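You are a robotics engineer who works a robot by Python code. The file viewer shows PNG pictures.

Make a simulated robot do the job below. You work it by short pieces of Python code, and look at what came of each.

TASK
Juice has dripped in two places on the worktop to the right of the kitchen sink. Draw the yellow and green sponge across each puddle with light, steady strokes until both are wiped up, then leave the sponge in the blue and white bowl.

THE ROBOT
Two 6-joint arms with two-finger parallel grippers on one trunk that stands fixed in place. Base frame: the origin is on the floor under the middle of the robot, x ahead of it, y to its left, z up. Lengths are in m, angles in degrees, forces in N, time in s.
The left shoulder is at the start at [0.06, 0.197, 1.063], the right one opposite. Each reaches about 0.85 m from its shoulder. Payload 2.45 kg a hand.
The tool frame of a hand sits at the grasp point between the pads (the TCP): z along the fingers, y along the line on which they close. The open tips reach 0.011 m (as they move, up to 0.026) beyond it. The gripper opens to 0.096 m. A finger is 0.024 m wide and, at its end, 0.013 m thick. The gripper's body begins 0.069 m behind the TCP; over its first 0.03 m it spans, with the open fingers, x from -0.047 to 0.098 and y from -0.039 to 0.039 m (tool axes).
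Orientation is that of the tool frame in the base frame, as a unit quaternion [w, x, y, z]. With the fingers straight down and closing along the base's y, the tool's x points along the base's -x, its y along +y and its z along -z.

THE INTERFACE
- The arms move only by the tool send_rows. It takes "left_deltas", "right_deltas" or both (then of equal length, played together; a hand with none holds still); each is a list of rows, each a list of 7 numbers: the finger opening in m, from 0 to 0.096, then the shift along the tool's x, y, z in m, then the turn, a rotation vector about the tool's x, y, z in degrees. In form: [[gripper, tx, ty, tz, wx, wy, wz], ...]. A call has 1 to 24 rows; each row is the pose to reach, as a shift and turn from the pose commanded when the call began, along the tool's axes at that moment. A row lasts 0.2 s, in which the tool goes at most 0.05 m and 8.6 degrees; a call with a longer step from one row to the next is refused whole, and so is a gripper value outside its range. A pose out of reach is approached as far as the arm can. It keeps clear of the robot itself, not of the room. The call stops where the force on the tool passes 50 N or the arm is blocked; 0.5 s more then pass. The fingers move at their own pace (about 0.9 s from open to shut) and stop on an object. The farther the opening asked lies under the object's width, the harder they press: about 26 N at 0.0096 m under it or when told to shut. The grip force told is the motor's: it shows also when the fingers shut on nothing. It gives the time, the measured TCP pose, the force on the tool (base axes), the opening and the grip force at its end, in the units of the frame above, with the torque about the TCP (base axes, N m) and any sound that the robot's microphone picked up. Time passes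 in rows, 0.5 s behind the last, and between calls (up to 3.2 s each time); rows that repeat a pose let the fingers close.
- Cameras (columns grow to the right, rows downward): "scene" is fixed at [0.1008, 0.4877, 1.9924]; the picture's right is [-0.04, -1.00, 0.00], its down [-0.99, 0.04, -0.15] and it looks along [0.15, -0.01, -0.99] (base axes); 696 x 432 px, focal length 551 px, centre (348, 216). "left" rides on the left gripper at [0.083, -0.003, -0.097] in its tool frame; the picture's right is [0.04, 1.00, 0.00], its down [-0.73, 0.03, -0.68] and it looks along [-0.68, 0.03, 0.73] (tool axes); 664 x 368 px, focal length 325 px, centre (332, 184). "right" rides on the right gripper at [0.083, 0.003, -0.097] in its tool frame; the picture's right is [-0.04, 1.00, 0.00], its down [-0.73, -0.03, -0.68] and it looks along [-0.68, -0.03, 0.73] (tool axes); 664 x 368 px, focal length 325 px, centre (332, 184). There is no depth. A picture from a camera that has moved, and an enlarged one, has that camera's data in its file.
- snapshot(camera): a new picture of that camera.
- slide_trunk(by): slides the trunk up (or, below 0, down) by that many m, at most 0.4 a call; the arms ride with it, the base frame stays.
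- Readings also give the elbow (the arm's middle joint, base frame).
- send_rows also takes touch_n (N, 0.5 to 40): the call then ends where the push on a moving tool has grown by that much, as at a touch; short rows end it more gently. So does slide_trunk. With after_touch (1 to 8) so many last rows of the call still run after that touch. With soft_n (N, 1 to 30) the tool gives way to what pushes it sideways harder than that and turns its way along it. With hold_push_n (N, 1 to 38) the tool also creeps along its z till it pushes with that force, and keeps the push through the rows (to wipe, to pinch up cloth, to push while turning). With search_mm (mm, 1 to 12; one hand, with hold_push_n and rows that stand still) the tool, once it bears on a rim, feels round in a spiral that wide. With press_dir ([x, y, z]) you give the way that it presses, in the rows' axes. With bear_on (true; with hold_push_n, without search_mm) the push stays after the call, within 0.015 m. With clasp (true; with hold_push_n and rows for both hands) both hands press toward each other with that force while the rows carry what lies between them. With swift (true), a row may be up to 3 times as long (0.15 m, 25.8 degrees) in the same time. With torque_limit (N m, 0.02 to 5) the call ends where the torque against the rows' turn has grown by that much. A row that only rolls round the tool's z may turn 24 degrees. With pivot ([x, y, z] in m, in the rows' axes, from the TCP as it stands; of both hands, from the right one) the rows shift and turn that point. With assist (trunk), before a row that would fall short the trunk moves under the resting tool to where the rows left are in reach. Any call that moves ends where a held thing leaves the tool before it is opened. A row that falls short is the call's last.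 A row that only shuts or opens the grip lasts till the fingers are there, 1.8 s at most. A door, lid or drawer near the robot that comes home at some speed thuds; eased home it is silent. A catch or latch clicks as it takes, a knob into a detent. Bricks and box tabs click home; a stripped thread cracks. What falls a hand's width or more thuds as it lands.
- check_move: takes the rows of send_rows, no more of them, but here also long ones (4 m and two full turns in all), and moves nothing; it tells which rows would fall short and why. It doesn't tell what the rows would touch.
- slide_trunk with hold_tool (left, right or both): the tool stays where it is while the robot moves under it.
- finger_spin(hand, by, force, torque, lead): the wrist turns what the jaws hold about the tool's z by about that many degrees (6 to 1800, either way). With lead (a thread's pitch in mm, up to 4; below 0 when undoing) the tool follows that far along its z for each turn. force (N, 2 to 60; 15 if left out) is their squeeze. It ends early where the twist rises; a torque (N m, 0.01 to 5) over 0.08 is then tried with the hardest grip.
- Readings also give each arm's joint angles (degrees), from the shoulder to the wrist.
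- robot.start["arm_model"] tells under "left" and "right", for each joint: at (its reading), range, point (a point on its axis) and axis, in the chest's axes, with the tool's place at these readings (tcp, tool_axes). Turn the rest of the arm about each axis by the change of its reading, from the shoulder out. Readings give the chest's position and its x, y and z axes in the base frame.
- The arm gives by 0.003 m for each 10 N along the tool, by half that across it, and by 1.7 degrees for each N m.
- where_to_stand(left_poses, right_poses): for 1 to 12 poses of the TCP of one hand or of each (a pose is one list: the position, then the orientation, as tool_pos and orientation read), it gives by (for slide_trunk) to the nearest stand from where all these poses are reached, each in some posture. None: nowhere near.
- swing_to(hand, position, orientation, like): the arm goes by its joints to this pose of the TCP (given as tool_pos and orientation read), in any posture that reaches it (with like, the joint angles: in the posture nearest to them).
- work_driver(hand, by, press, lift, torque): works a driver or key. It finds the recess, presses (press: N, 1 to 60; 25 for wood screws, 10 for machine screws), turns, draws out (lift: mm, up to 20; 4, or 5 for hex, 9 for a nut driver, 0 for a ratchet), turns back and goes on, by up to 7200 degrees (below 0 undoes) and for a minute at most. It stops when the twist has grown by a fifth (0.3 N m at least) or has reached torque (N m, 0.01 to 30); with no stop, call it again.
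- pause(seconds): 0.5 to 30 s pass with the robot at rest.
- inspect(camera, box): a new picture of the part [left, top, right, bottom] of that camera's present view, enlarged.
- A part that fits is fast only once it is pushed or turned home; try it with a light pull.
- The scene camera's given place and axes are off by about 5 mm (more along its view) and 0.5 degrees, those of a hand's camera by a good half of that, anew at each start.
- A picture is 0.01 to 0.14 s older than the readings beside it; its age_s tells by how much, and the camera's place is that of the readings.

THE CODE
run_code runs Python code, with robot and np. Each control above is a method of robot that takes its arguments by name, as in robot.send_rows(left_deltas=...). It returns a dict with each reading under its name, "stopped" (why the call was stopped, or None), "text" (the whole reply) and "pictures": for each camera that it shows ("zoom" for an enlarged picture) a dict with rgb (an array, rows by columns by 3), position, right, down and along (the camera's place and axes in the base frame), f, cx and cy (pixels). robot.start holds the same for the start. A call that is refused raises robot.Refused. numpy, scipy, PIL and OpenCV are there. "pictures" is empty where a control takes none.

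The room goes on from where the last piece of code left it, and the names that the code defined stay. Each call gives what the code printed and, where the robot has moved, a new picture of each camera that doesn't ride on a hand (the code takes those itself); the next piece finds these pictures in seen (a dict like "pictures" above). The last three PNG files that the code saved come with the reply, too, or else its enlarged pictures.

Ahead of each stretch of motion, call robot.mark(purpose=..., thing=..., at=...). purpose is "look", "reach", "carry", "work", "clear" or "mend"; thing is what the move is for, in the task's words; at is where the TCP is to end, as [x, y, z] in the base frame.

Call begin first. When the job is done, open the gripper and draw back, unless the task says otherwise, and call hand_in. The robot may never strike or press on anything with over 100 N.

Request:
begin()

```text
The code runs in /workdir/runs/start0.
time: 0.0
left_tool_pos: [0.431, 0.4471, 1.1762]
left_orientation: [0.0, -0.002, 1.0, 0.0]
left_ft_force: [0.2, -0.1, 0.3]
left_moment: [-0.01, -0.01, 0.02]
left_opening: 0.096
left_grasp_force: 0.0
left_joint angles: [17.9, 13.7, 0.0, 66.2, -19.1, 93.4, -20.0]
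left_elbow: [0.1711, 0.3401, 1.3476]
right_tool_pos: [0.5007, 0.0789, 1.129]
right_orientation: [0.0, 0.0, 1.0, 0.001]
right_ft_force: [0.7, 0.6, 0.0]
right_moment: [0.02, -0.02, -0.01]
right_opening: 0.0959
right_grasp_force: 0.2
right_joint angles: [-39.3, 50.2, 0.0, 49.0, -15.4, 93.7, 40.0]
right_elbow: [0.2772, -0.0956, 1.3008]
trunk travel left (down, up): [-0.538, 0.052]
chest position: [0.0013, 0.0009, 1.0609]
chest axes: [[1.0, 0.0, -0.0006], [0.0, 1.0, 0.0], [0.0006, 0.0, 1.0]]
at 0 s; pictures: scene
```

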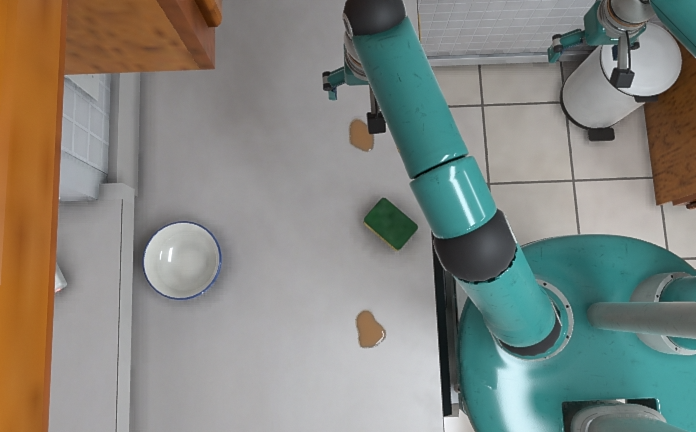

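```python
from PIL import Image
print(robot.start.keys())
print(robot.start['arm_model'])
def save(p,name,scale=1):
    im=Image.fromarray(np.array(p['rgb']).astype(np.uint8))
    if scale!=1: im=im.resize((int(im.width*scale),int(im.height*scale)),Image.LANCZOS)
    im.save(name)
s=robot.snapshot(camera='scene'); S0=s['pictures']['scene']
print({k:v for k,v in S0.items() if k!='rgb'})
l=robot.snapshot(camera='left'); L0=l['pictures']['left']
print({k:v for k,v in L0.items() if k!='rgb'})
r=robot.snapshot(camera='right'); R0=r['pictures']['right']
print({k:v for k,v in R0.items() if k!='rgb'})
save(S0,'s0.png',2);save(L0,'l0.png',2);save(R0,'r0.png',2)
```

```text
dict_keys(['stopped', 'text', 'time', 'left_tool_pos', 'left_orientation', 'left_ft_force', 'left_moment', 'left_opening', 'left_grasp_force', 'left_joint angles', 'left_elbow', 'right_tool_pos', 'right_orientation', 'right_ft_force', 'right_moment', 'right_opening', 'right_grasp_force', 'right_joint angles', 'right_elbow', 'trunk travel left (down, up)', 'chest position', 'chest axes', 'pictures', 'arm_model'])
{'left': {'at': [17.89, 13.72, 0.0, 66.24, -19.13, 93.35, -20.02], 'range': [[-129.0, 129.0], [-84.0, 118.0], [0.0, 0.0], [2.0, 147.0], [-164.0, 164.0], [-115.0, 115.0], [-172.0, 172.0]], 'point': [[0.0595, 0.1429, -0.147], [0.0594, 0.1971, 0.0015], [0.082, 0.2375, 0.0907], [0.1676, 0.3386, 0.2872], [0.2472, 0.3802, 0.3263], [0.4289, 0.4469, 0.338], [0.429, 0.447, 0.268]], 'axis': [[-0.0006, 0.3429, 0.9394], [-0.3069, 0.894, -0.3265], [0.0, 0.0, 0.0], [-0.3069, 0.894, -0.3265], [-0.9371, -0.3439, -0.0607], [-0.3446, 0.9388, 0.0007], [-0.0018, -0.0015, 1.0]], 'slides': [False, False, False, False, False, False, False], 'tcp': [0.4293, 0.4472, 0.1164], 'tool_axes': [[-1.0, -0.0023, -0.0018], [-0.0023, 1.0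, 0.0015], [0.0018, 0.0015, -1.0]]}, 'right': {'at': [-39.25, 50.18, 0.0, 49.02, -15.41, 93.67, 40.01], 'range': [[-129.0, 129.0], [-84.0, 118.0], [0.0, 0.0], [2.0, 147.0], [-164.0, 164.0], [-115.0, 115.0], [-172.0, 172.0]], 'point': [[0.0595, -0.143, -0.147], [0.0594, -0.1972, 0.0015], [0.1191, -0.1735, 0.0787], [0.276, -0.0951, 0.2382], [0.3501, -0.0452, 0.2782], [0.4983, 0.0792, 0.2907], [0.4984, 0.0793, 0.2207]], 'axis': [[0.0006, 0.3429, -0.9394], [-0.6329, 0.7274, 0.2652], [0.0, 0.0, 0.0], [-0.6329, 0.7274, 0.2652], [0.7644, 0.6415, 0.0645], [-0.6429, 0.766, 0.0001], [0.0004, 0.0004, -1.0]], 'slides': [False, False, False, False, False, False, False], 'tcp': [0.4984, 0.0793, 0.0691], 'tool_axes': [[-1.0, 0.0, -0.0004], [0.0, 1.0, 0.0004], [0.0004, 0.0004, -1.0]]}}
{'position': array([0.1008, 0.4877, 1.9924]), 'right': array([-0.0444, -0.999 ,  0.    ]), 'down': array([-0.9881,  0.0439, -0.1475]), 'along': array([ 0.1473, -0.0065, -0.9891]), 'f': 550.8, 'cx': 348.0, 'cy': 216.0, 'age_s': 0.067}
{'position': array([0.3498, 0.4448, 1.2727]), 'right': array([-4.290e-02,  9.991e-01, -1.000e-04]), 'down': array([0.733 , 0.0315, 0.6795]), 'along': array([ 0.6789,  0.0291, -0.7337]), 'f': 324.6, 'cx': 332.0, 'cy': 184.0, 'age_s': 0.045}
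{'position': array([0.418 , 0.0818, 1.225 ]), 'right': array([0.0388, 0.9993, 0.0012]), 'down': array([ 0.7337, -0.0292,  0.6788]), 'along': array([ 0.6783, -0.0255, -0.7343]), 'f': 324.6, 'cx': 332.0, 'cy': 184.0, 'age_s': 0.029}
at 0 s; pictures: s0.png, l0.png, r0.png
```

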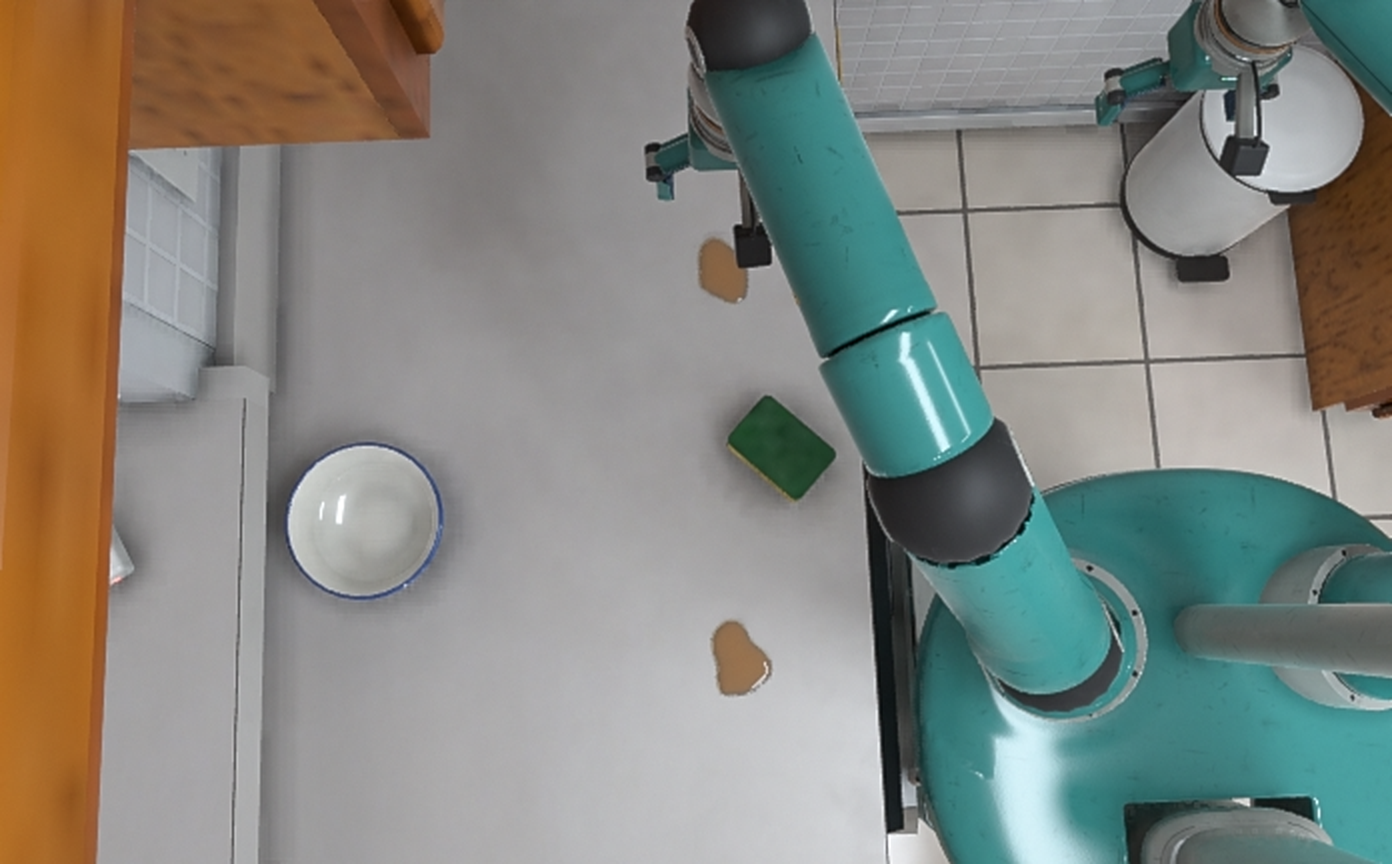

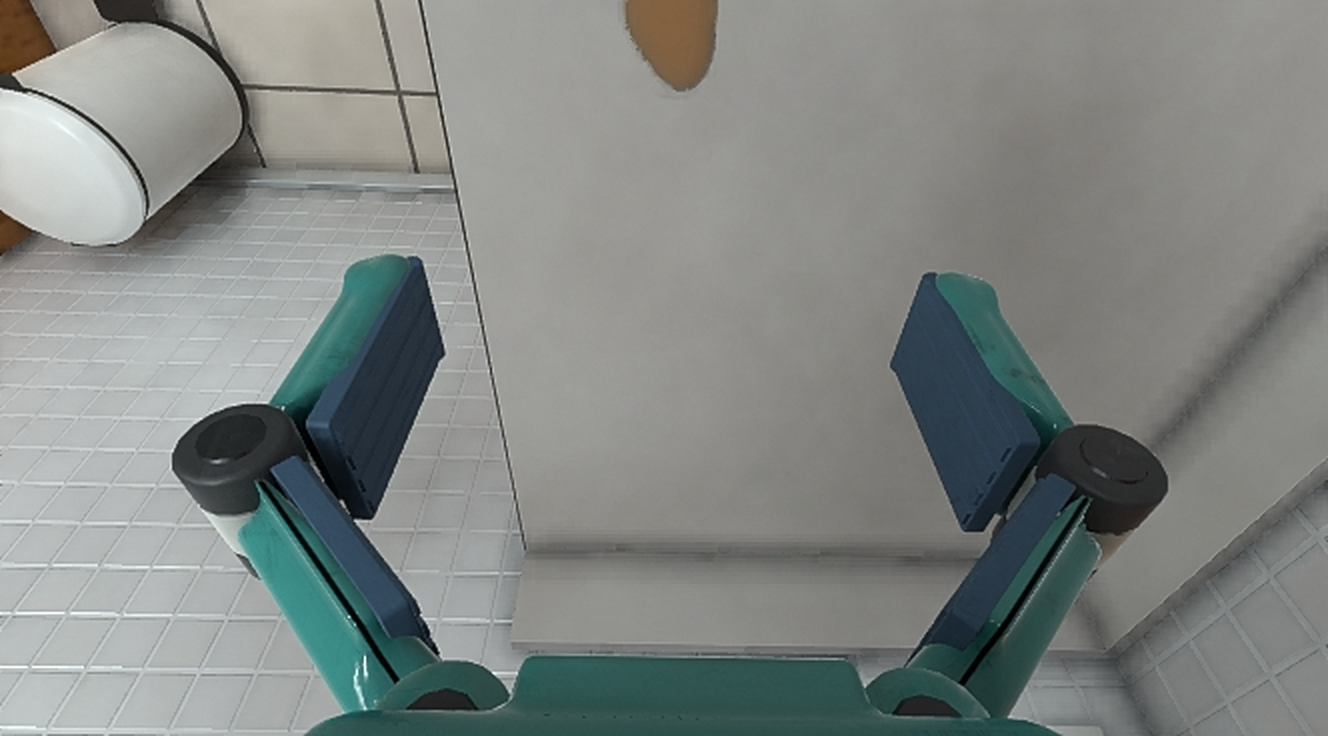

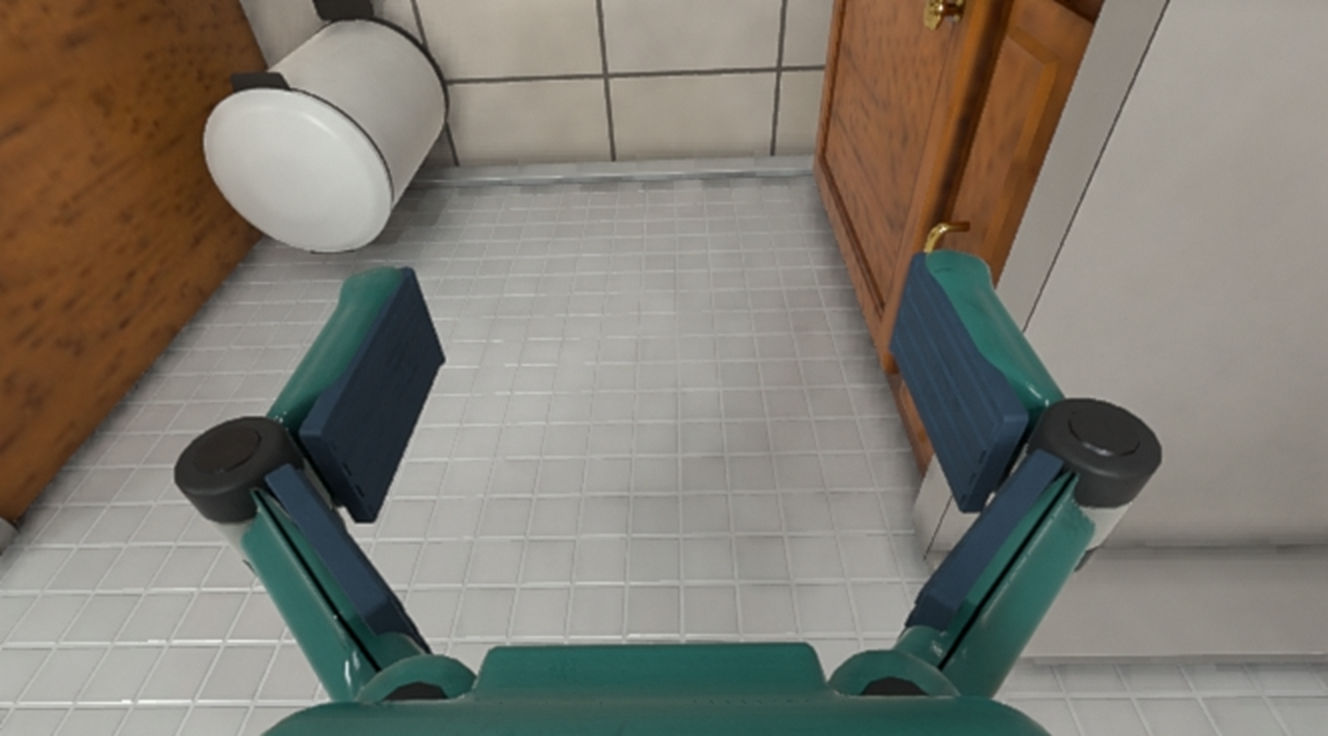

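```python
Z1=robot.inspect(camera='scene',box=[332,180,448,266])['pictures']['zoom']
Z2=robot.inspect(camera='scene',box=[310,95,426,175])['pictures']['zoom']
Z3=robot.inspect(camera='scene',box=[315,290,431,370])['pictures']['zoom']
for z in (Z1,Z2,Z3): print(z['rgb'].shape,{k:v for k,v in z.items() if k!='rgb'})
save(Z1,'z1.png');save(Z2,'z2.png');save(Z3,'z3.png')
```

```text
(432, 696, 3) {'position': array([0.1008, 0.4877, 1.9924]), 'right': array([-0.0444, -0.999 ,  0.    ]), 'down': array([-0.9881,  0.0439, -0.1475]), 'along': array([ 0.1473, -0.0065, -0.9891]), 'f': 2766.6, 'cx': 137.0, 'cy': 180.8, 'age_s': 0.067}
(432, 696, 3) {'position': array([0.1008, 0.4877, 1.9924]), 'right': array([-0.0444, -0.999 ,  0.    ]), 'down': array([-0.9881,  0.0439, -0.1475]), 'along': array([ 0.1473, -0.0065, -0.9891]), 'f': 2974.1, 'cx': 240.0, 'cy': 653.4, 'age_s': 0.067}
(432, 696, 3) {'position': array([0.1008, 0.4877, 1.9924]), 'right': array([-0.0444, -0.999 ,  0.    ]), 'down': array([-0.9881,  0.0439, -0.1475]), 'along': array([ 0.1473, -0.0065, -0.9891]), 'f': 2974.1, 'cx': 213.0, 'cy': -399.6, 'age_s': 0.067}
at 0 s; pictures: z1.png, z2.png, z3.png
```

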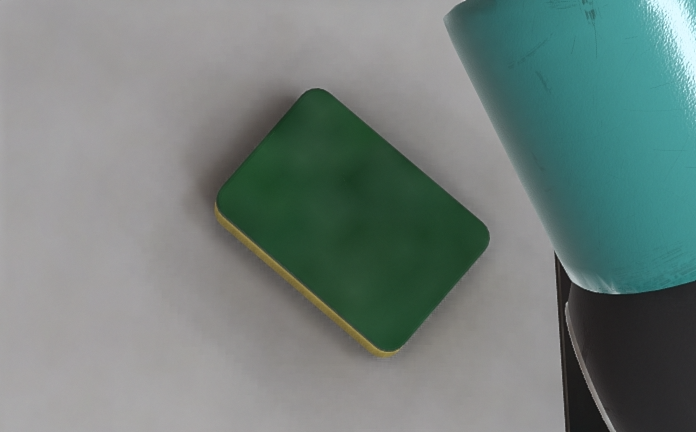

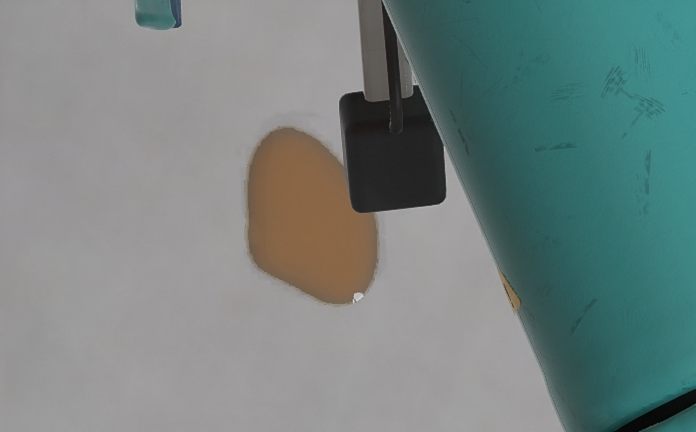

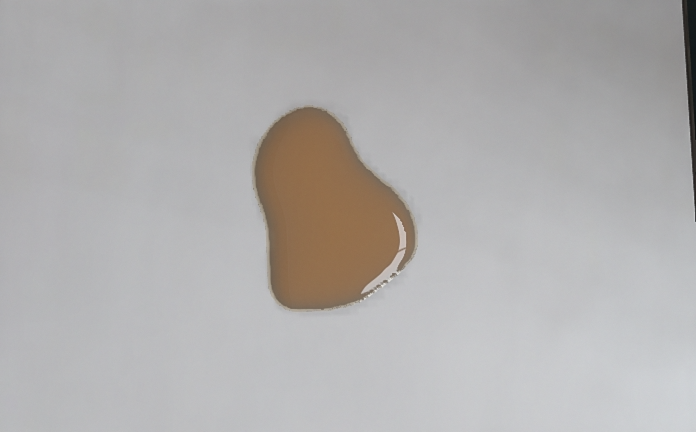

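```python
def ray(P,u,v):
    d=np.array(P['along'])+np.array(P['right'])*(u-P['cx'])/P['f']+np.array(P['down'])*(v-P['cy'])/P['f']
    return np.array(P['position']),d/np.linalg.norm(d)
def onz(P,u,v,z):
    o,d=ray(P,u,v); return o+d*(z-o[2])/d[2]
def proj(P,X):
    d=np.array(X)-P['position']; w=d@P['along']
    return np.array([P['cx']+P['f']*(d@P['right'])/w,P['cy']+P['f']*(d@P['down'])/w])
def tri(obs):
    A=np.zeros((3,3));b=np.zeros(3)
    for P,u,v in obs:
        o,d=ray(P,u,v);M=np.eye(3)-np.outer(d,d);A+=M;b+=M@o
    X=np.linalg.solve(A,b)
    return X,[np.linalg.norm(np.cross(X-ray(P,u,v)[0],ray(P,u,v)[1])) for P,u,v in obs]
np.set_printoptions(precision=4,suppress=True)
print(tri([(L0,341,45.5),(Z2,286,127)]))
for z in (0.8,0.84,0.86,0.88,0.9,0.92):
    print(z,'edge L',onz(L0,420/2,0,z),onz(L0,524/2,548/2,z),'R',onz(R0,1167/2,0,z),onz(R0,925/2,555/2,z),'S',onz(S0,835/2,10/2,z),onz(S0,888/2,830/2,z))
Z4=robot.inspect(camera='scene',box=[120,210,250,310])['pictures']['zoom']
Z5=robot.inspect(camera='scene',box=[0,0,260,220])['pictures']['zoom']
Z6=robot.inspect(camera='scene',box=[400,220,696,432])['pictures']['zoom']
save(Z4,'z4.png');save(Z5,'z5.png');save(Z6,'z6.png')
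```

```text
(array([0.4249, 0.4564, 1.0425]), [np.float64(0.006866011188464532), np.float64(0.006866011188464391)])
0.8 edge L [0.4679 0.2909 0.8   ] [1.1225 0.2908 0.8   ] R [0.5292 0.3727 0.8   ] [1.1327 0.3722 0.8   ] S [0.7659 0.2967 0.8   ] [-0.1479  0.2992  0.8   ]
0.84 edge L [0.4579 0.3039 0.84  ] [1.0572 0.3038 0.84  ] R [0.5187 0.3453 0.84  ] [1.0655 0.3449 0.84  ] S [0.7436 0.3031 0.84  ] [-0.1396  0.3056  0.84  ]
0.86 edge L [0.4529 0.3104 0.86  ] [1.0245 0.3104 0.86  ] R [0.5135 0.3316 0.86  ] [1.0318 0.3312 0.86  ] S [0.7325 0.3063 0.86  ] [-0.1354  0.3087  0.86  ]
0.88 edge L [0.4479 0.3169 0.88  ] [0.9918 0.3169 0.88  ] R [0.5082 0.3179 0.88  ] [0.9982 0.3176 0.88  ] S [0.7213 0.3095 0.88  ] [-0.1312  0.3119  0.88  ]
0.9 edge L [0.4429 0.3235 0.9   ] [0.9591 0.3234 0.9   ] R [0.503  0.3042 0.9   ] [0.9645 0.3039 0.9   ] S [0.7102 0.3127 0.9   ] [-0.1271  0.315   0.9   ]
0.92 edge L [0.4379 0.33   0.92  ] [0.9264 0.3299 0.92  ] R [0.4978 0.2906 0.92  ] [0.9309 0.2902 0.92  ] S [0.699  0.3159 0.92  ] [-0.1229  0.3182  0.92  ]
at 0 s; pictures: z4.png, z5.png, z6.png
```

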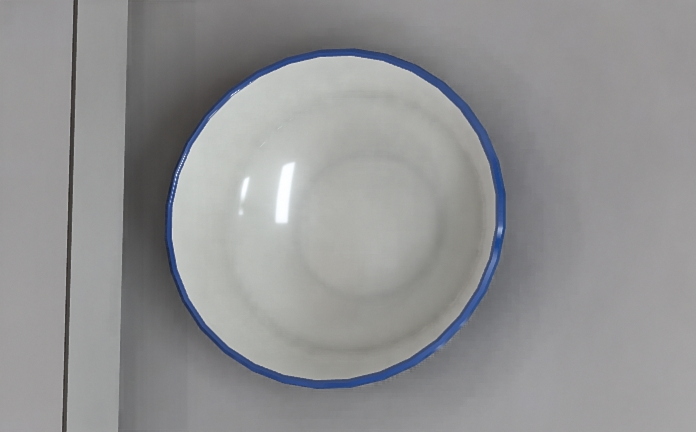

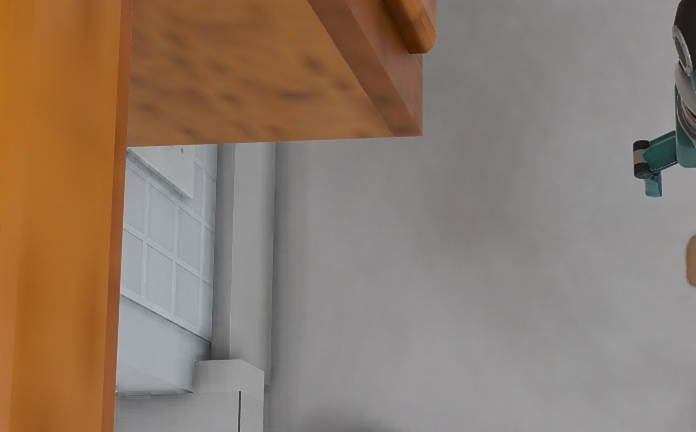

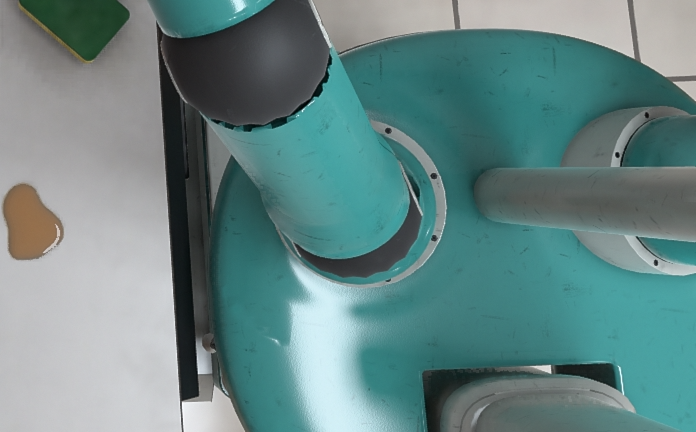

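```python
import cv2
ZT=0.881
def mask_poly(P,fn,z):
    rgb=P['rgb'].astype(int); m=fn(rgb).astype(np.uint8)
    m=cv2.morphologyEx(m,cv2.MORPH_CLOSE,np.ones((5,5),np.uint8))
    cs,_=cv2.findContours(m,cv2.RETR_EXTERNAL,cv2.CHAIN_APPROX_NONE)
    c=max(cs,key=cv2.contourArea)[:,0,:]
    return np.array([onz(P,u,v,z) for u,v in c])
juice=lambda a:(a[...,0]-a[...,2]>30)&(a[...,0]>a[...,1])
green=lambda a:(a[...,1]-a[...,0]>15)&(a[...,1]-a[...,2]>15)
p1=mask_poly(Z2,juice,ZT);p2=mask_poly(Z3,juice,ZT)
for p in (p1,p2): print(p.min(0),p.max(0),p.mean(0))
print('L tip',onz(L0,341,45.5,ZT),onz(L0,313,0,ZT),onz(L0,358,0,ZT),'S tip',onz(Z2,286,127,ZT))
sp=mask_poly(Z1,green,ZT+0.03)
rect=cv2.minAreaRect((sp[:,:2]*1000).astype(np.float32));print(rect,cv2.boxPoints(rect))
for z in (0.93,0.95):
    b=mask_poly(Z4,lambda a:(a[...,2]-a[...,0]>35),z); print(cv2.minEnclosingCircle((b[:,:2]*1000).astype(np.float32)))
# sponge thickness from side face
for h in (0.025,0.03,0.035,0.04):
    t=onz(Z1,386,351,ZT+h); print(h,t,proj(Z1,[t[0],t[1],ZT]))
# calibration: hand camera / fingers in the scene picture
print(proj(S0,L0['position'])*2,proj(S0,R0['position'])*2, proj(Z2,L0['position']), proj(Z2,[0.431,0.4471+0.048,1.1762-0.011]))
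# wall cabinet
for z in (1.3,1.35,1.4): print(z,onz(S0,215,68,z),onz(S0,65,75,z))
print('upstand',onz(S0,140,100,ZT),onz(S0,131,260,ZT+0.1))
```

```text
[0.4007 0.4208 0.881 ] [0.4711 0.4704 0.881 ] [0.4343 0.4462 0.881 ]
[0.0041 0.4174 0.881 ] [0.0759 0.4742 0.881 ] [0.0363 0.4487 0.881 ]
L tip [0.4895 0.4614 0.881 ] [0.4429 0.4283 0.881 ] [0.4408 0.4768 0.881 ] S tip [0.4718 0.4534 0.881 ]
((243.07733154296875, 396.4253234863281), (94.55209350585938, 64.54500579833984), 46.481204986572266) [[187.121  384.3658]
 [233.9258 339.9206]
 [299.0336 408.4849]
 [252.2289 452.9301]]
((187.30824279785156, 803.9185791015625), 76.00389862060547)
((185.6797332763672, 797.9656982421875), 74.57307434082031)
0.025 [0.1906 0.3857 0.906 ] [380.3245 356.5439]
0.03 [0.1902 0.3862 0.911 ] [379.2186 357.6203]
0.035 [0.1898 0.3866 0.916 ] [378.1125 358.6969]
0.04 [0.1894 0.3871 0.921 ] [377.0063 359.7735]
[742.7842 223.446 ] [1229.3736  134.8602] [366.3079  90.3457] [164.3295 -46.3435]
1.3 [0.4097 0.6503 1.3   ] [0.4087 0.8484 1.3   ]
1.35 [0.3874 0.6385 1.35  ] [0.3865 0.8223 1.35  ]
1.4 [0.365  0.6268 1.4   ] [0.3642 0.7963 1.4   ]
upstand [0.5325 0.9071 0.881 ] [0.1876 0.8824 0.981 ]
at 0 s; pictures: none, as the robot has not moved
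```

```python
from scipy.spatial.transform import Rotation as Rot, Slerp
def q2R(q): return Rot.from_quat([q[1],q[2],q[3],q[0]])
def R2q(R): x,y,z,w=R.as_quat(); return [float(w),float(x),float(y),float(z)]
RD=q2R([0,0,1,0])
def Ryaw(a): return Rot.from_euler('z',a,degrees=True)*RD
def lean(R,az,ang):
    # fingers lean so they point toward azimuth az
    ax=np.array([np.sin(np.radians(az)),-np.cos(np.radians(az)),0])
    return Rot.from_rotvec(ax*np.radians(ang))*R
state={'p':np.array(robot.start['left_tool_pos']),'R':q2R(robot.start['left_orientation'])}
def row(g,p,R,st=None):
    st=st or state
    return [float(g)]+[float(v) for v in st['R'].inv().apply(np.array(p)-st['p'])]+[float(v) for v in (st['R'].inv()*R).as_rotvec(degrees=True)]
def P7(p,R): return [float(v) for v in p]+R2q(R)
print(lean(RD,90,20).as_matrix()[:,2])
tests={'grasp':[P7([0.258,0.403,0.905],Ryaw(46.5))],
'p1_90':[P7([x,0.453,0.9],Ryaw(90)) for x in (0.36,0.45,0.54)],
'p2_90':[P7([x,0.455,0.9],Ryaw(90)) for x in (-0.04,0.05,0.14)],
'p2_46':[P7([x,0.455,0.9],Ryaw(46)) for x in (-0.04,0.05,0.14)],
'p2_0':[P7([x,0.455,0.9],Ryaw(0)) for x in (-0.04,0.05,0.14)],
'bowl':[P7([0.2,0.808,z],Ryaw(80)) for z in (0.93,1.0)],
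'bowl10':[P7([0.2,0.808,z],lean(Ryaw(80),80,10)) for z in (0.93,1.0)],
'bowl20':[P7([0.2,0.808,z],lean(Ryaw(80),80,20)) for z in (0.93,1.0)]}
for k,v in tests.items():
    print(k,robot.where_to_stand(left_poses=v)['text'])
rows=[row(0.096,[0.258,0.403,1.0],Ryaw(46.5)),row(0.096,[0.258,0.403,0.905],Ryaw(46.5)),row(0.06,[0.36,0.453,0.93],Ryaw(90)),row(0.06,[0.54,0.453,0.9],Ryaw(90)),row(0.06,[0.14,0.453,0.9],Ryaw(90)),row(0.06,[0.05,0.453,0.9],Ryaw(90)),row(0.06,[-0.04,0.453,0.9],Ryaw(90)),row(0.06,[0.2,0.808,1.0],lean(Ryaw(80),80,10)),row(0.06,[0.2,0.808,0.93],lean(Ryaw(80),80,10)),row(0.06,[0.2,0.808,0.93],Ryaw(80))]
print(robot.check_move(left_deltas=rows)['text'])
```

```text
[ 0.      0.342  -0.9397]
grasp by: 0.0
p1_90 by: 0.0
p2_90 by: 0.0
p2_46 by: 0.0
p2_0 by: 0.0
bowl by: None
bowl10 by: None
bowl20 by: 0.0
every row is in reach
at 0 s; pictures: scene
```

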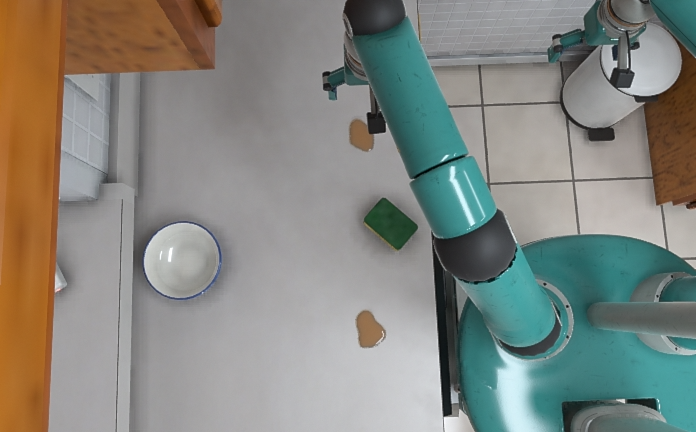

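```python
def show(r):
    for k in ('time','stopped','left_tool_pos','left_orientation','left_ft_force','left_moment','left_opening','left_grasp_force','left_joint angles','left_elbow','chest position'):
        print(k,r.get(k))
    extra=[l for l in r['text'].split('\n') if not l.startswith(('left_','right_','time','chest','trunk'))]
    print(extra)
def ease(n):
    t=np.arange(1,n+1)/n
    return t*t*(3-2*t)
def slerp(R0,R1,s): return R0*Rot.from_rotvec((R0.inv()*R1).as_rotvec()*s)
def bez(pts,s):
    pts=[np.array(p,float) for p in pts]
    while len(pts)>1: pts=[a*(1-s)+b*s for a,b in zip(pts[:-1],pts[1:])]
    return pts[0]
def path_rows(g,ctrl,R1,n,rs=lambda s:s):
    return [row(g,bez([state['p']]+ctrl,s),slerp(state['R'],R1,rs(s))) for s in ease(n)]
def maxstep(rows):
    a=np.vstack([np.zeros(7),rows]);d=np.diff(a,axis=0)
    return np.linalg.norm(d[:,1:4],axis=1).max(),np.linalg.norm(d[:,4:],axis=1).max()
def commit(rows):
    r=rows[-1]
    state['p']=state['p']+state['R'].apply(r[1:4]); state['R']=state['R']*Rot.from_rotvec(r[4:],degrees=True)
def sync(r):
    state['p']=np.array(r['left_tool_pos']);state['R']=q2R(r['left_orientation'])
tgt=[0.255,0.402,0.96]
rows=path_rows(0.096,[[0.27,0.405,1.1],tgt],Ryaw(46.5),13)
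print(maxstep(rows))
robot.mark(purpose='reach',thing='yellow and green sponge',at=tgt)
r=robot.send_rows(left_deltas=rows);commit(rows);show(r)
L1=robot.snapshot(camera='left')['pictures']['left'];save(L1,'l1.png',2)
```

```text
(np.float64(0.03323073459638897), np.float64(5.328409990188302))
time 3.7
stopped None
left_tool_pos [0.2538, 0.4019, 0.9611]
left_orientation [0.002, -0.393, 0.919, 0.0]
left_ft_force [0.6, 0.0, 0.5]
left_moment [0.02, -0.02, -0.02]
left_opening 0.096
left_grasp_force 0.1
left_joint angles [38.2, -5.9, 0.0, 135.0, -24.3, 40.5, 25.3]
left_elbow [0.0614, 0.3124, 1.3751]
chest position [0.001, 0.0008, 1.0609]
["left joints allow a turn about the tool's z of: [190.0, -140.0]"]
at 4 s; pictures: scene, l1.png
```

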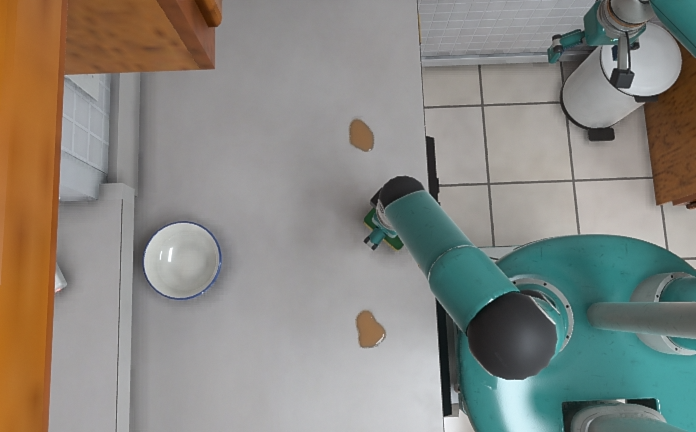

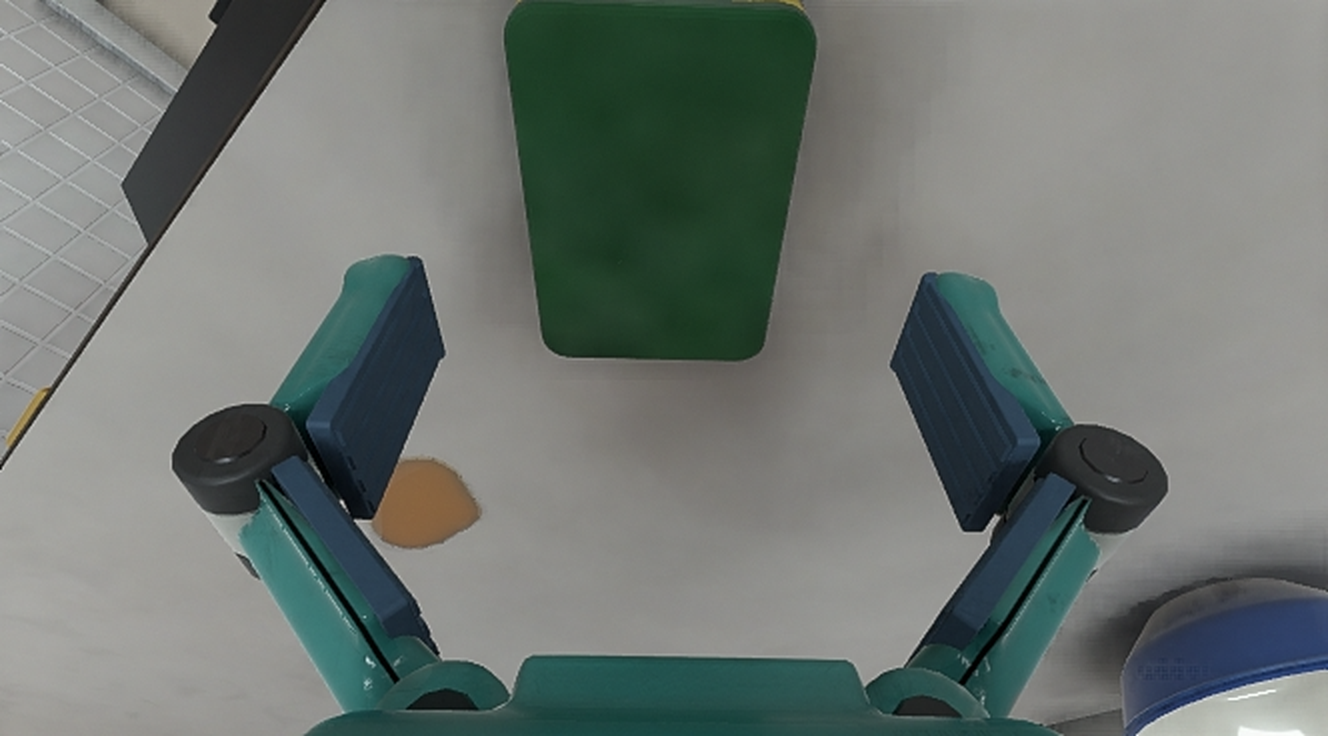

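```python
green2=lambda a:(a[...,1]-a[...,0]>15)&(a[...,1]-a[...,2]>20)&(a[...,2]<70)&(np.arange(a.shape[0])[:,None]<200)&(abs(np.arange(a.shape[1])[None,:]-330)<95)
for z in (0.9,0.905,0.91,0.915,0.92):
    a=mask_poly(L1,green2,z); b=mask_poly(Z1,green,z)
    print(z,np.round(np.hstack(cv2.minAreaRect((a[:,:2]*1000).astype(np.float32))),1),np.round(np.hstack(cv2.minAreaRect((b[:,:2]*1000).astype(np.float32))),1))
for z in (0.87,0.88,0.89):
    print(z,'edge',onz(L1,326/2,0,z),onz(L1,0,468/2,z))
    a=mask_poly(L1,lambda a:juice(a)&(np.arange(a.shape[1])[None,:]>150),z);print(a.min(0),a.max(0))
    a=mask_poly(L0,lambda a:juice(a)&(abs(np.arange(a.shape[1])[None,:]-330)<95),z);print(a.min(0),a.max(0))
Z2b=robot.inspect(camera='scene',box=[310,95,426,175])['pictures']['zoom']
p1=mask_poly(Z2b,juice,ZT);print(p1.min(0),p1.max(0))
Zb=robot.inspect(camera='left',box=[500,270,664,368])['pictures']['zoom']
save(Z2b,'z2b.png');save(Zb,'zb.png')
```

```text
0.9 [259.4 405.9 103.3  69.5  46.5] [244.5 395.5  95.5  65.2  46.5]
0.905 [257.5 403.9 100.   67.3  46.5] [243.9 395.9  95.1  64.9  46.5]
0.91 [255.5 401.8  96.8  65.1  46.5] [243.2 396.3  94.6  64.6  46.5]
0.915 [253.6 399.8  93.5  62.9  46.5] [242.6 396.8  94.2  64.3  46.5]
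0.92 [251.7 397.7  90.2  60.7  46.5] [241.9 397.2  93.8  64.   46.5]
0.87 edge [0.294  0.3164 0.87  ] [0.5869 0.3164 0.87  ]
[0.4298 0.436  0.87  ] [0.5056 0.4871 0.87  ]
[0.4434 0.4267 0.87  ] [0.4905 0.477  0.87  ]
0.88 edge [0.2889 0.3177 0.88  ] [0.5662 0.3177 0.88  ]
[0.4175 0.4309 0.88  ] [0.4892 0.4793 0.88  ]
[0.4411 0.4271 0.88  ] [0.487  0.4762 0.88  ]
0.89 edge [0.2838 0.319  0.89  ] [0.5456 0.319  0.89  ]
[0.4052 0.4259 0.89  ] [0.4729 0.4715 0.89  ]
[0.4388 0.4276 0.89  ] [0.4835 0.4754 0.89  ]
[0.4007 0.4209 0.881 ] [0.4707 0.4701 0.881 ]
at 4 s; pictures: z2b.png, zb.png
```

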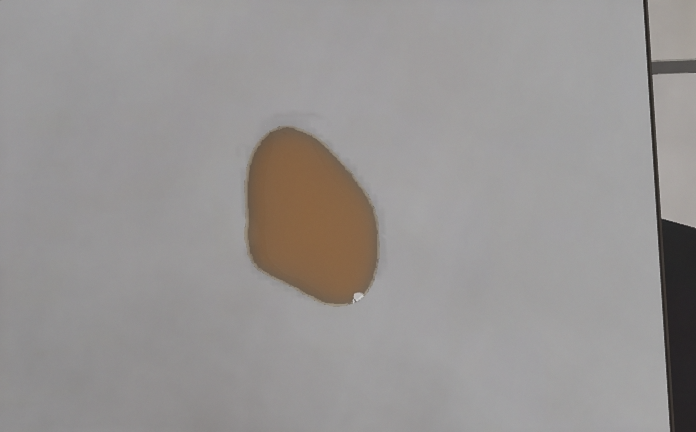

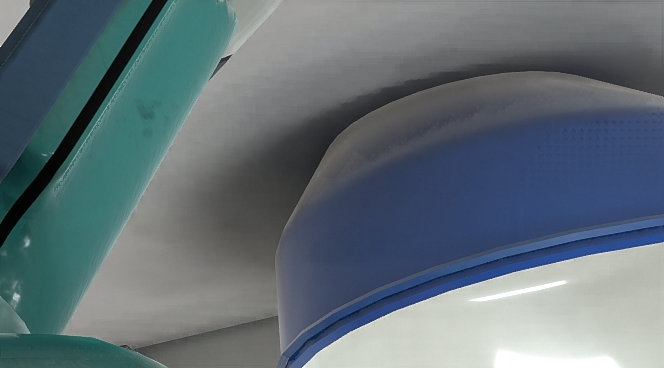

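```python
tgt=[0.2558,0.4018,0.912]
rows=path_rows(0.096,[tgt],Ryaw(46.5),5)
for rw,g in zip(rows,(0.096,0.092,0.088,0.084,0.08)): rw[0]=g
rows+= [[0.057]+rows[-1][1:]]*2
robot.mark(purpose='reach',thing='yellow and green sponge',at=tgt)
r=robot.send_rows(left_deltas=rows);commit(rows);show(r)
L2=robot.snapshot(camera='left')['pictures']['left'];save(L2,'l2.png',2)
```

```text
time 5.7
stopped None
left_tool_pos [0.2555, 0.4043, 0.9115]
left_orientation [0.0, -0.393, 0.919, 0.0]
left_ft_force [-0.5, -0.2, 3.0]
left_moment [-0.01, -0.02, 0.01]
left_opening 0.0589
left_grasp_force 3.6
left_joint angles [41.1, 1.8, 0.0, 137.8, -30.3, 30.4, 30.2]
left_elbow [0.0965, 0.3409, 1.3634]
chest position [0.0011, 0.0008, 1.0609]
["left joints allow a turn about the tool's z of: [200.0, -140.0]"]
at 6 s; pictures: scene, l2.png
```

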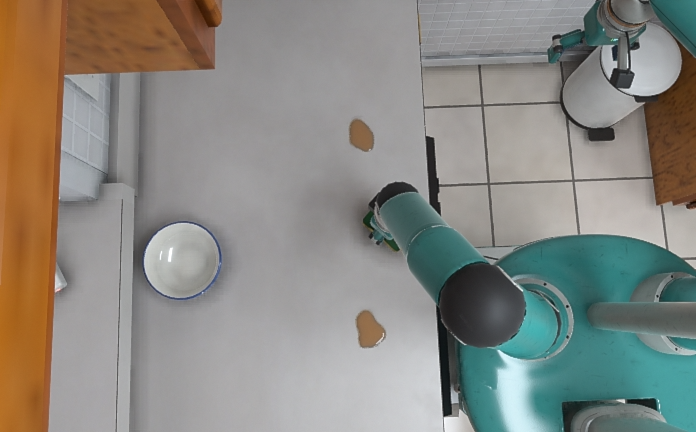

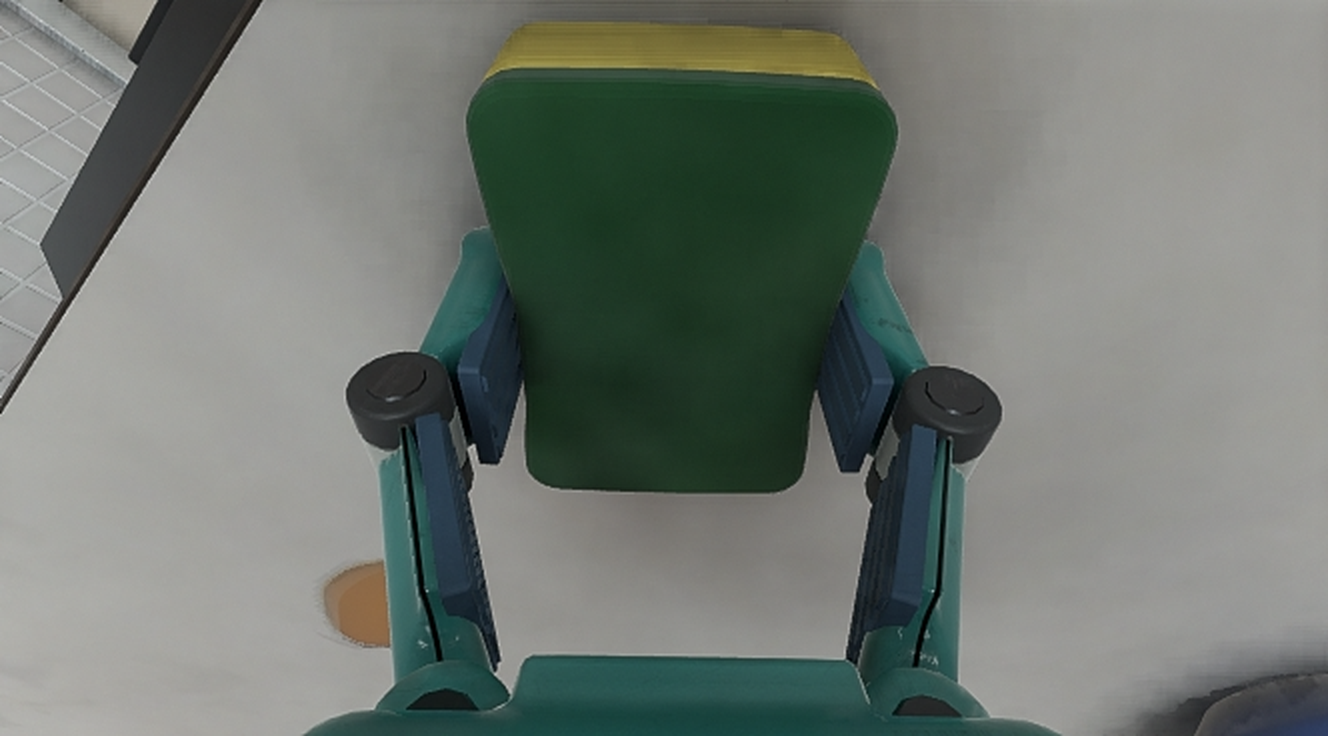

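```python
G=0.049
rows=[[G,0,0,0,0,0,0]]
r=robot.send_rows(left_deltas=rows);show(r)
L3=robot.snapshot(camera='left')['pictures']['left'];save(L3,'l3.png',2)
```

```text
time 6.5
stopped None
left_tool_pos [0.254, 0.4033, 0.9128]
left_orientation [0.0, -0.393, 0.919, 0.0]
left_ft_force [0.7, 0.8, 3.0]
left_moment [-0.03, 0.0, 0.01]
left_opening 0.0511
left_grasp_force 6.3
left_joint angles [41.1, 1.7, 0.0, 137.8, -30.3, 30.5, 30.1]
left_elbow [0.0918, 0.3378, 1.3662]
chest position [0.0011, 0.0007, 1.0609]
["left joints allow a turn about the tool's z of: [200.0, -140.0]"]
at 7 s; pictures: scene, l3.png
```

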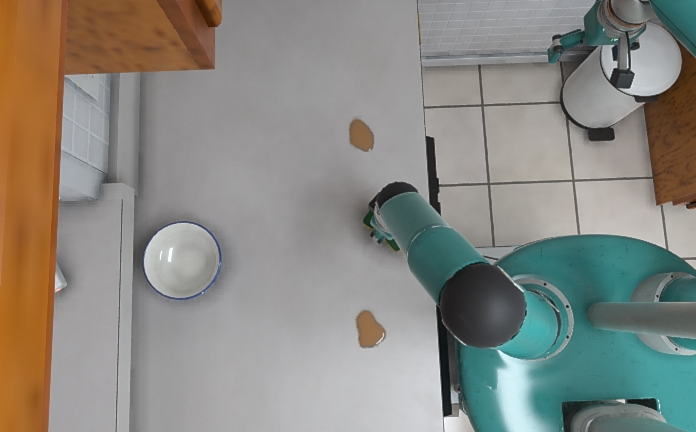

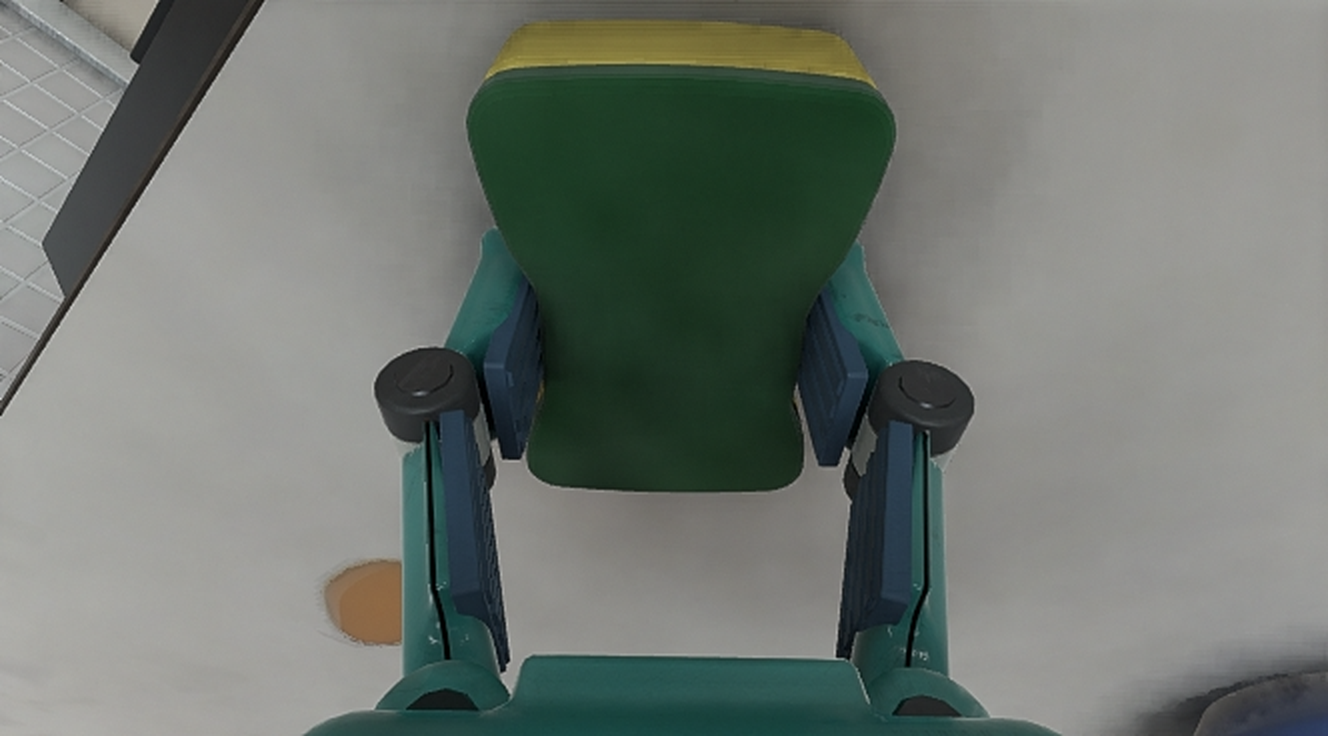

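```python
tgt=[0.372,0.452,0.916]
rows=path_rows(G,[[0.258,0.403,0.965],[0.372,0.452,0.965],tgt],Ryaw(90),11)
print(maxstep(rows))
robot.mark(purpose='carry',thing='yellow and green sponge',at=tgt)
r=robot.send_rows(left_deltas=rows);commit(rows);show(r)
L4=robot.snapshot(camera='left')['pictures']['left'];save(L4,'l4.png',2)
Zs=robot.inspect(camera='scene',box=[290,80,450,220])['pictures']['zoom'];save(Zs,'zs.png')
```

```text
(np.float64(0.02541437733298222), np.float64(5.915477084898573))
time 9.2
stopped None
left_tool_pos [0.3705, 0.4541, 0.9176]
left_orientation [-0.003, 0.707, -0.707, 0.0]
left_ft_force [1.0, -1.0, -0.6]
left_moment [0.01, 0.01, 0.02]
left_opening 0.0508
left_grasp_force 5.4
left_joint angles [34.5, 16.7, 0.0, 111.9, -25.0, 42.1, 72.8]
left_elbow [0.1685, 0.3734, 1.33]
chest position [0.001, 0.0009, 1.0609]
["left joints allow a turn about the tool's z of: [240.0, -100.0]"]
at 9 s; pictures: scene, l4.png, zs.png
```

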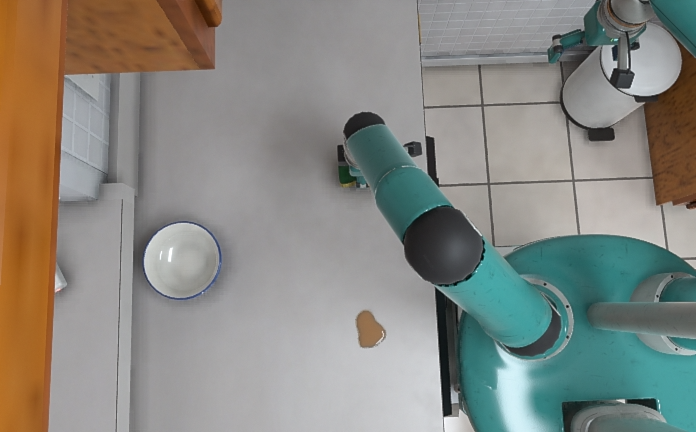

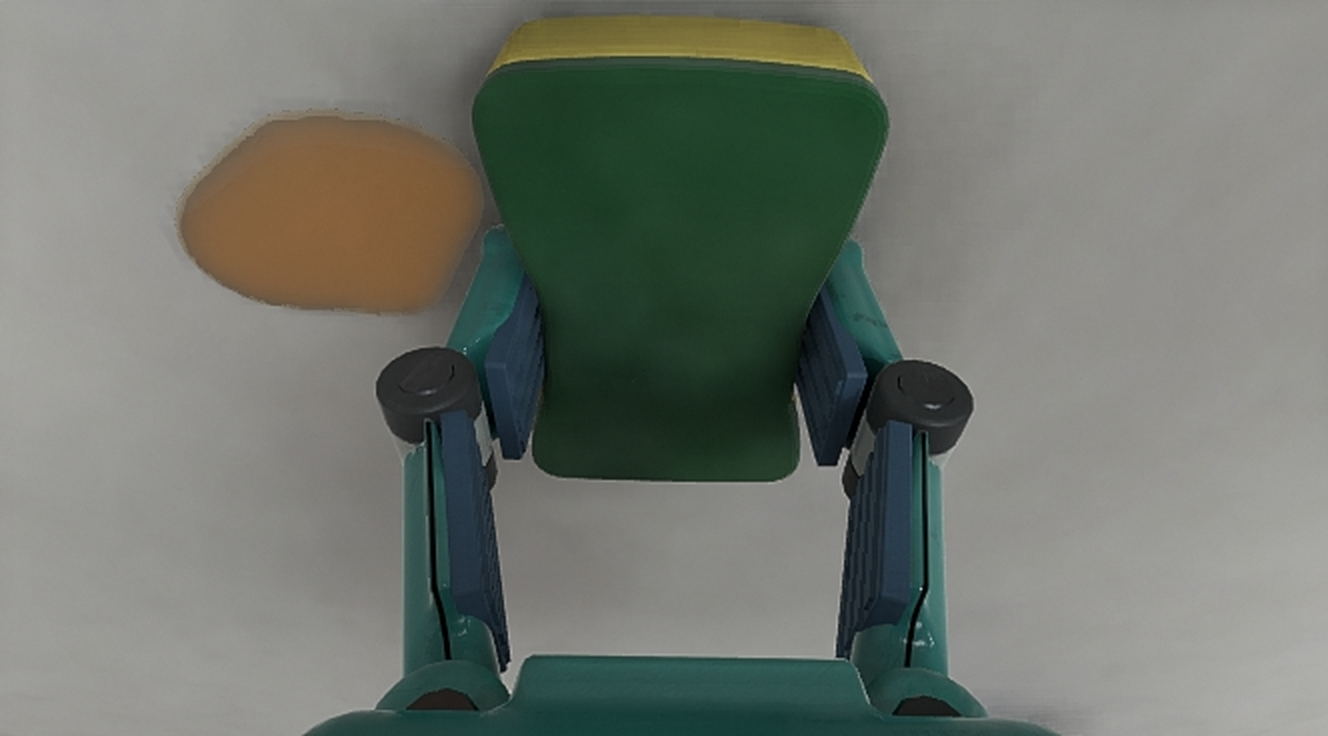

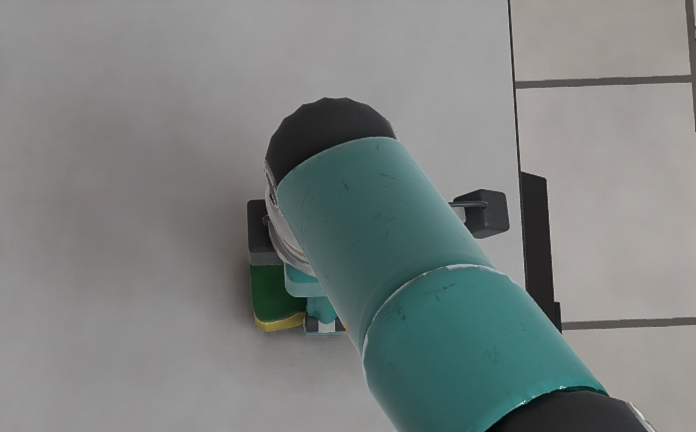

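```python
a=mask_poly(L4,lambda a:juice(a)&(np.arange(a.shape[1])[None,:]<243),ZT);print(a.min(0),a.max(0))
def stroke_rows(x1,y1,n,settle=0):
    v=np.ones(n);v[0]=v[-1]=0.5;s=np.cumsum(v)/v.sum()
    p0=state['p'];p1_=np.array([x1,y1,p0[2]])
    return [row(G,p0,state['R'])]*settle+[row(G,p0+(p1_-p0)*k,state['R']) for k in s]
rows=stroke_rows(0.53,0.452,21,3)
robot.mark(purpose='work',thing='front juice puddle',at=[0.53,0.452,0.912])
r=robot.send_rows(left_deltas=rows,hold_push_n=3);commit(rows);show(r)
L5=robot.snapshot(camera='left')['pictures']['left'];save(L5,'l5.png',2)
```

```text
[0.4143 0.4265 0.881 ] [0.4858 0.4774 0.881 ]
time 14.5
stopped None
left_tool_pos [0.5287, 0.4532, 0.9122]
left_orientation [0.003, -0.707, 0.708, 0.001]
left_ft_force [-1.6, -0.7, 2.4]
left_moment [-0.02, 0.02, 0.0]
left_opening 0.051
left_grasp_force 5.9
left_joint angles [24.6, 39.1, 0.0, 74.5, -21.5, 59.2, 75.2]
left_elbow [0.2754, 0.3726, 1.2491]
chest position [0.0009, 0.0007, 1.0609]
["left joints allow a turn about the tool's z of: [240.0, -90.0]"]
at 14 s; pictures: scene, l5.png
```

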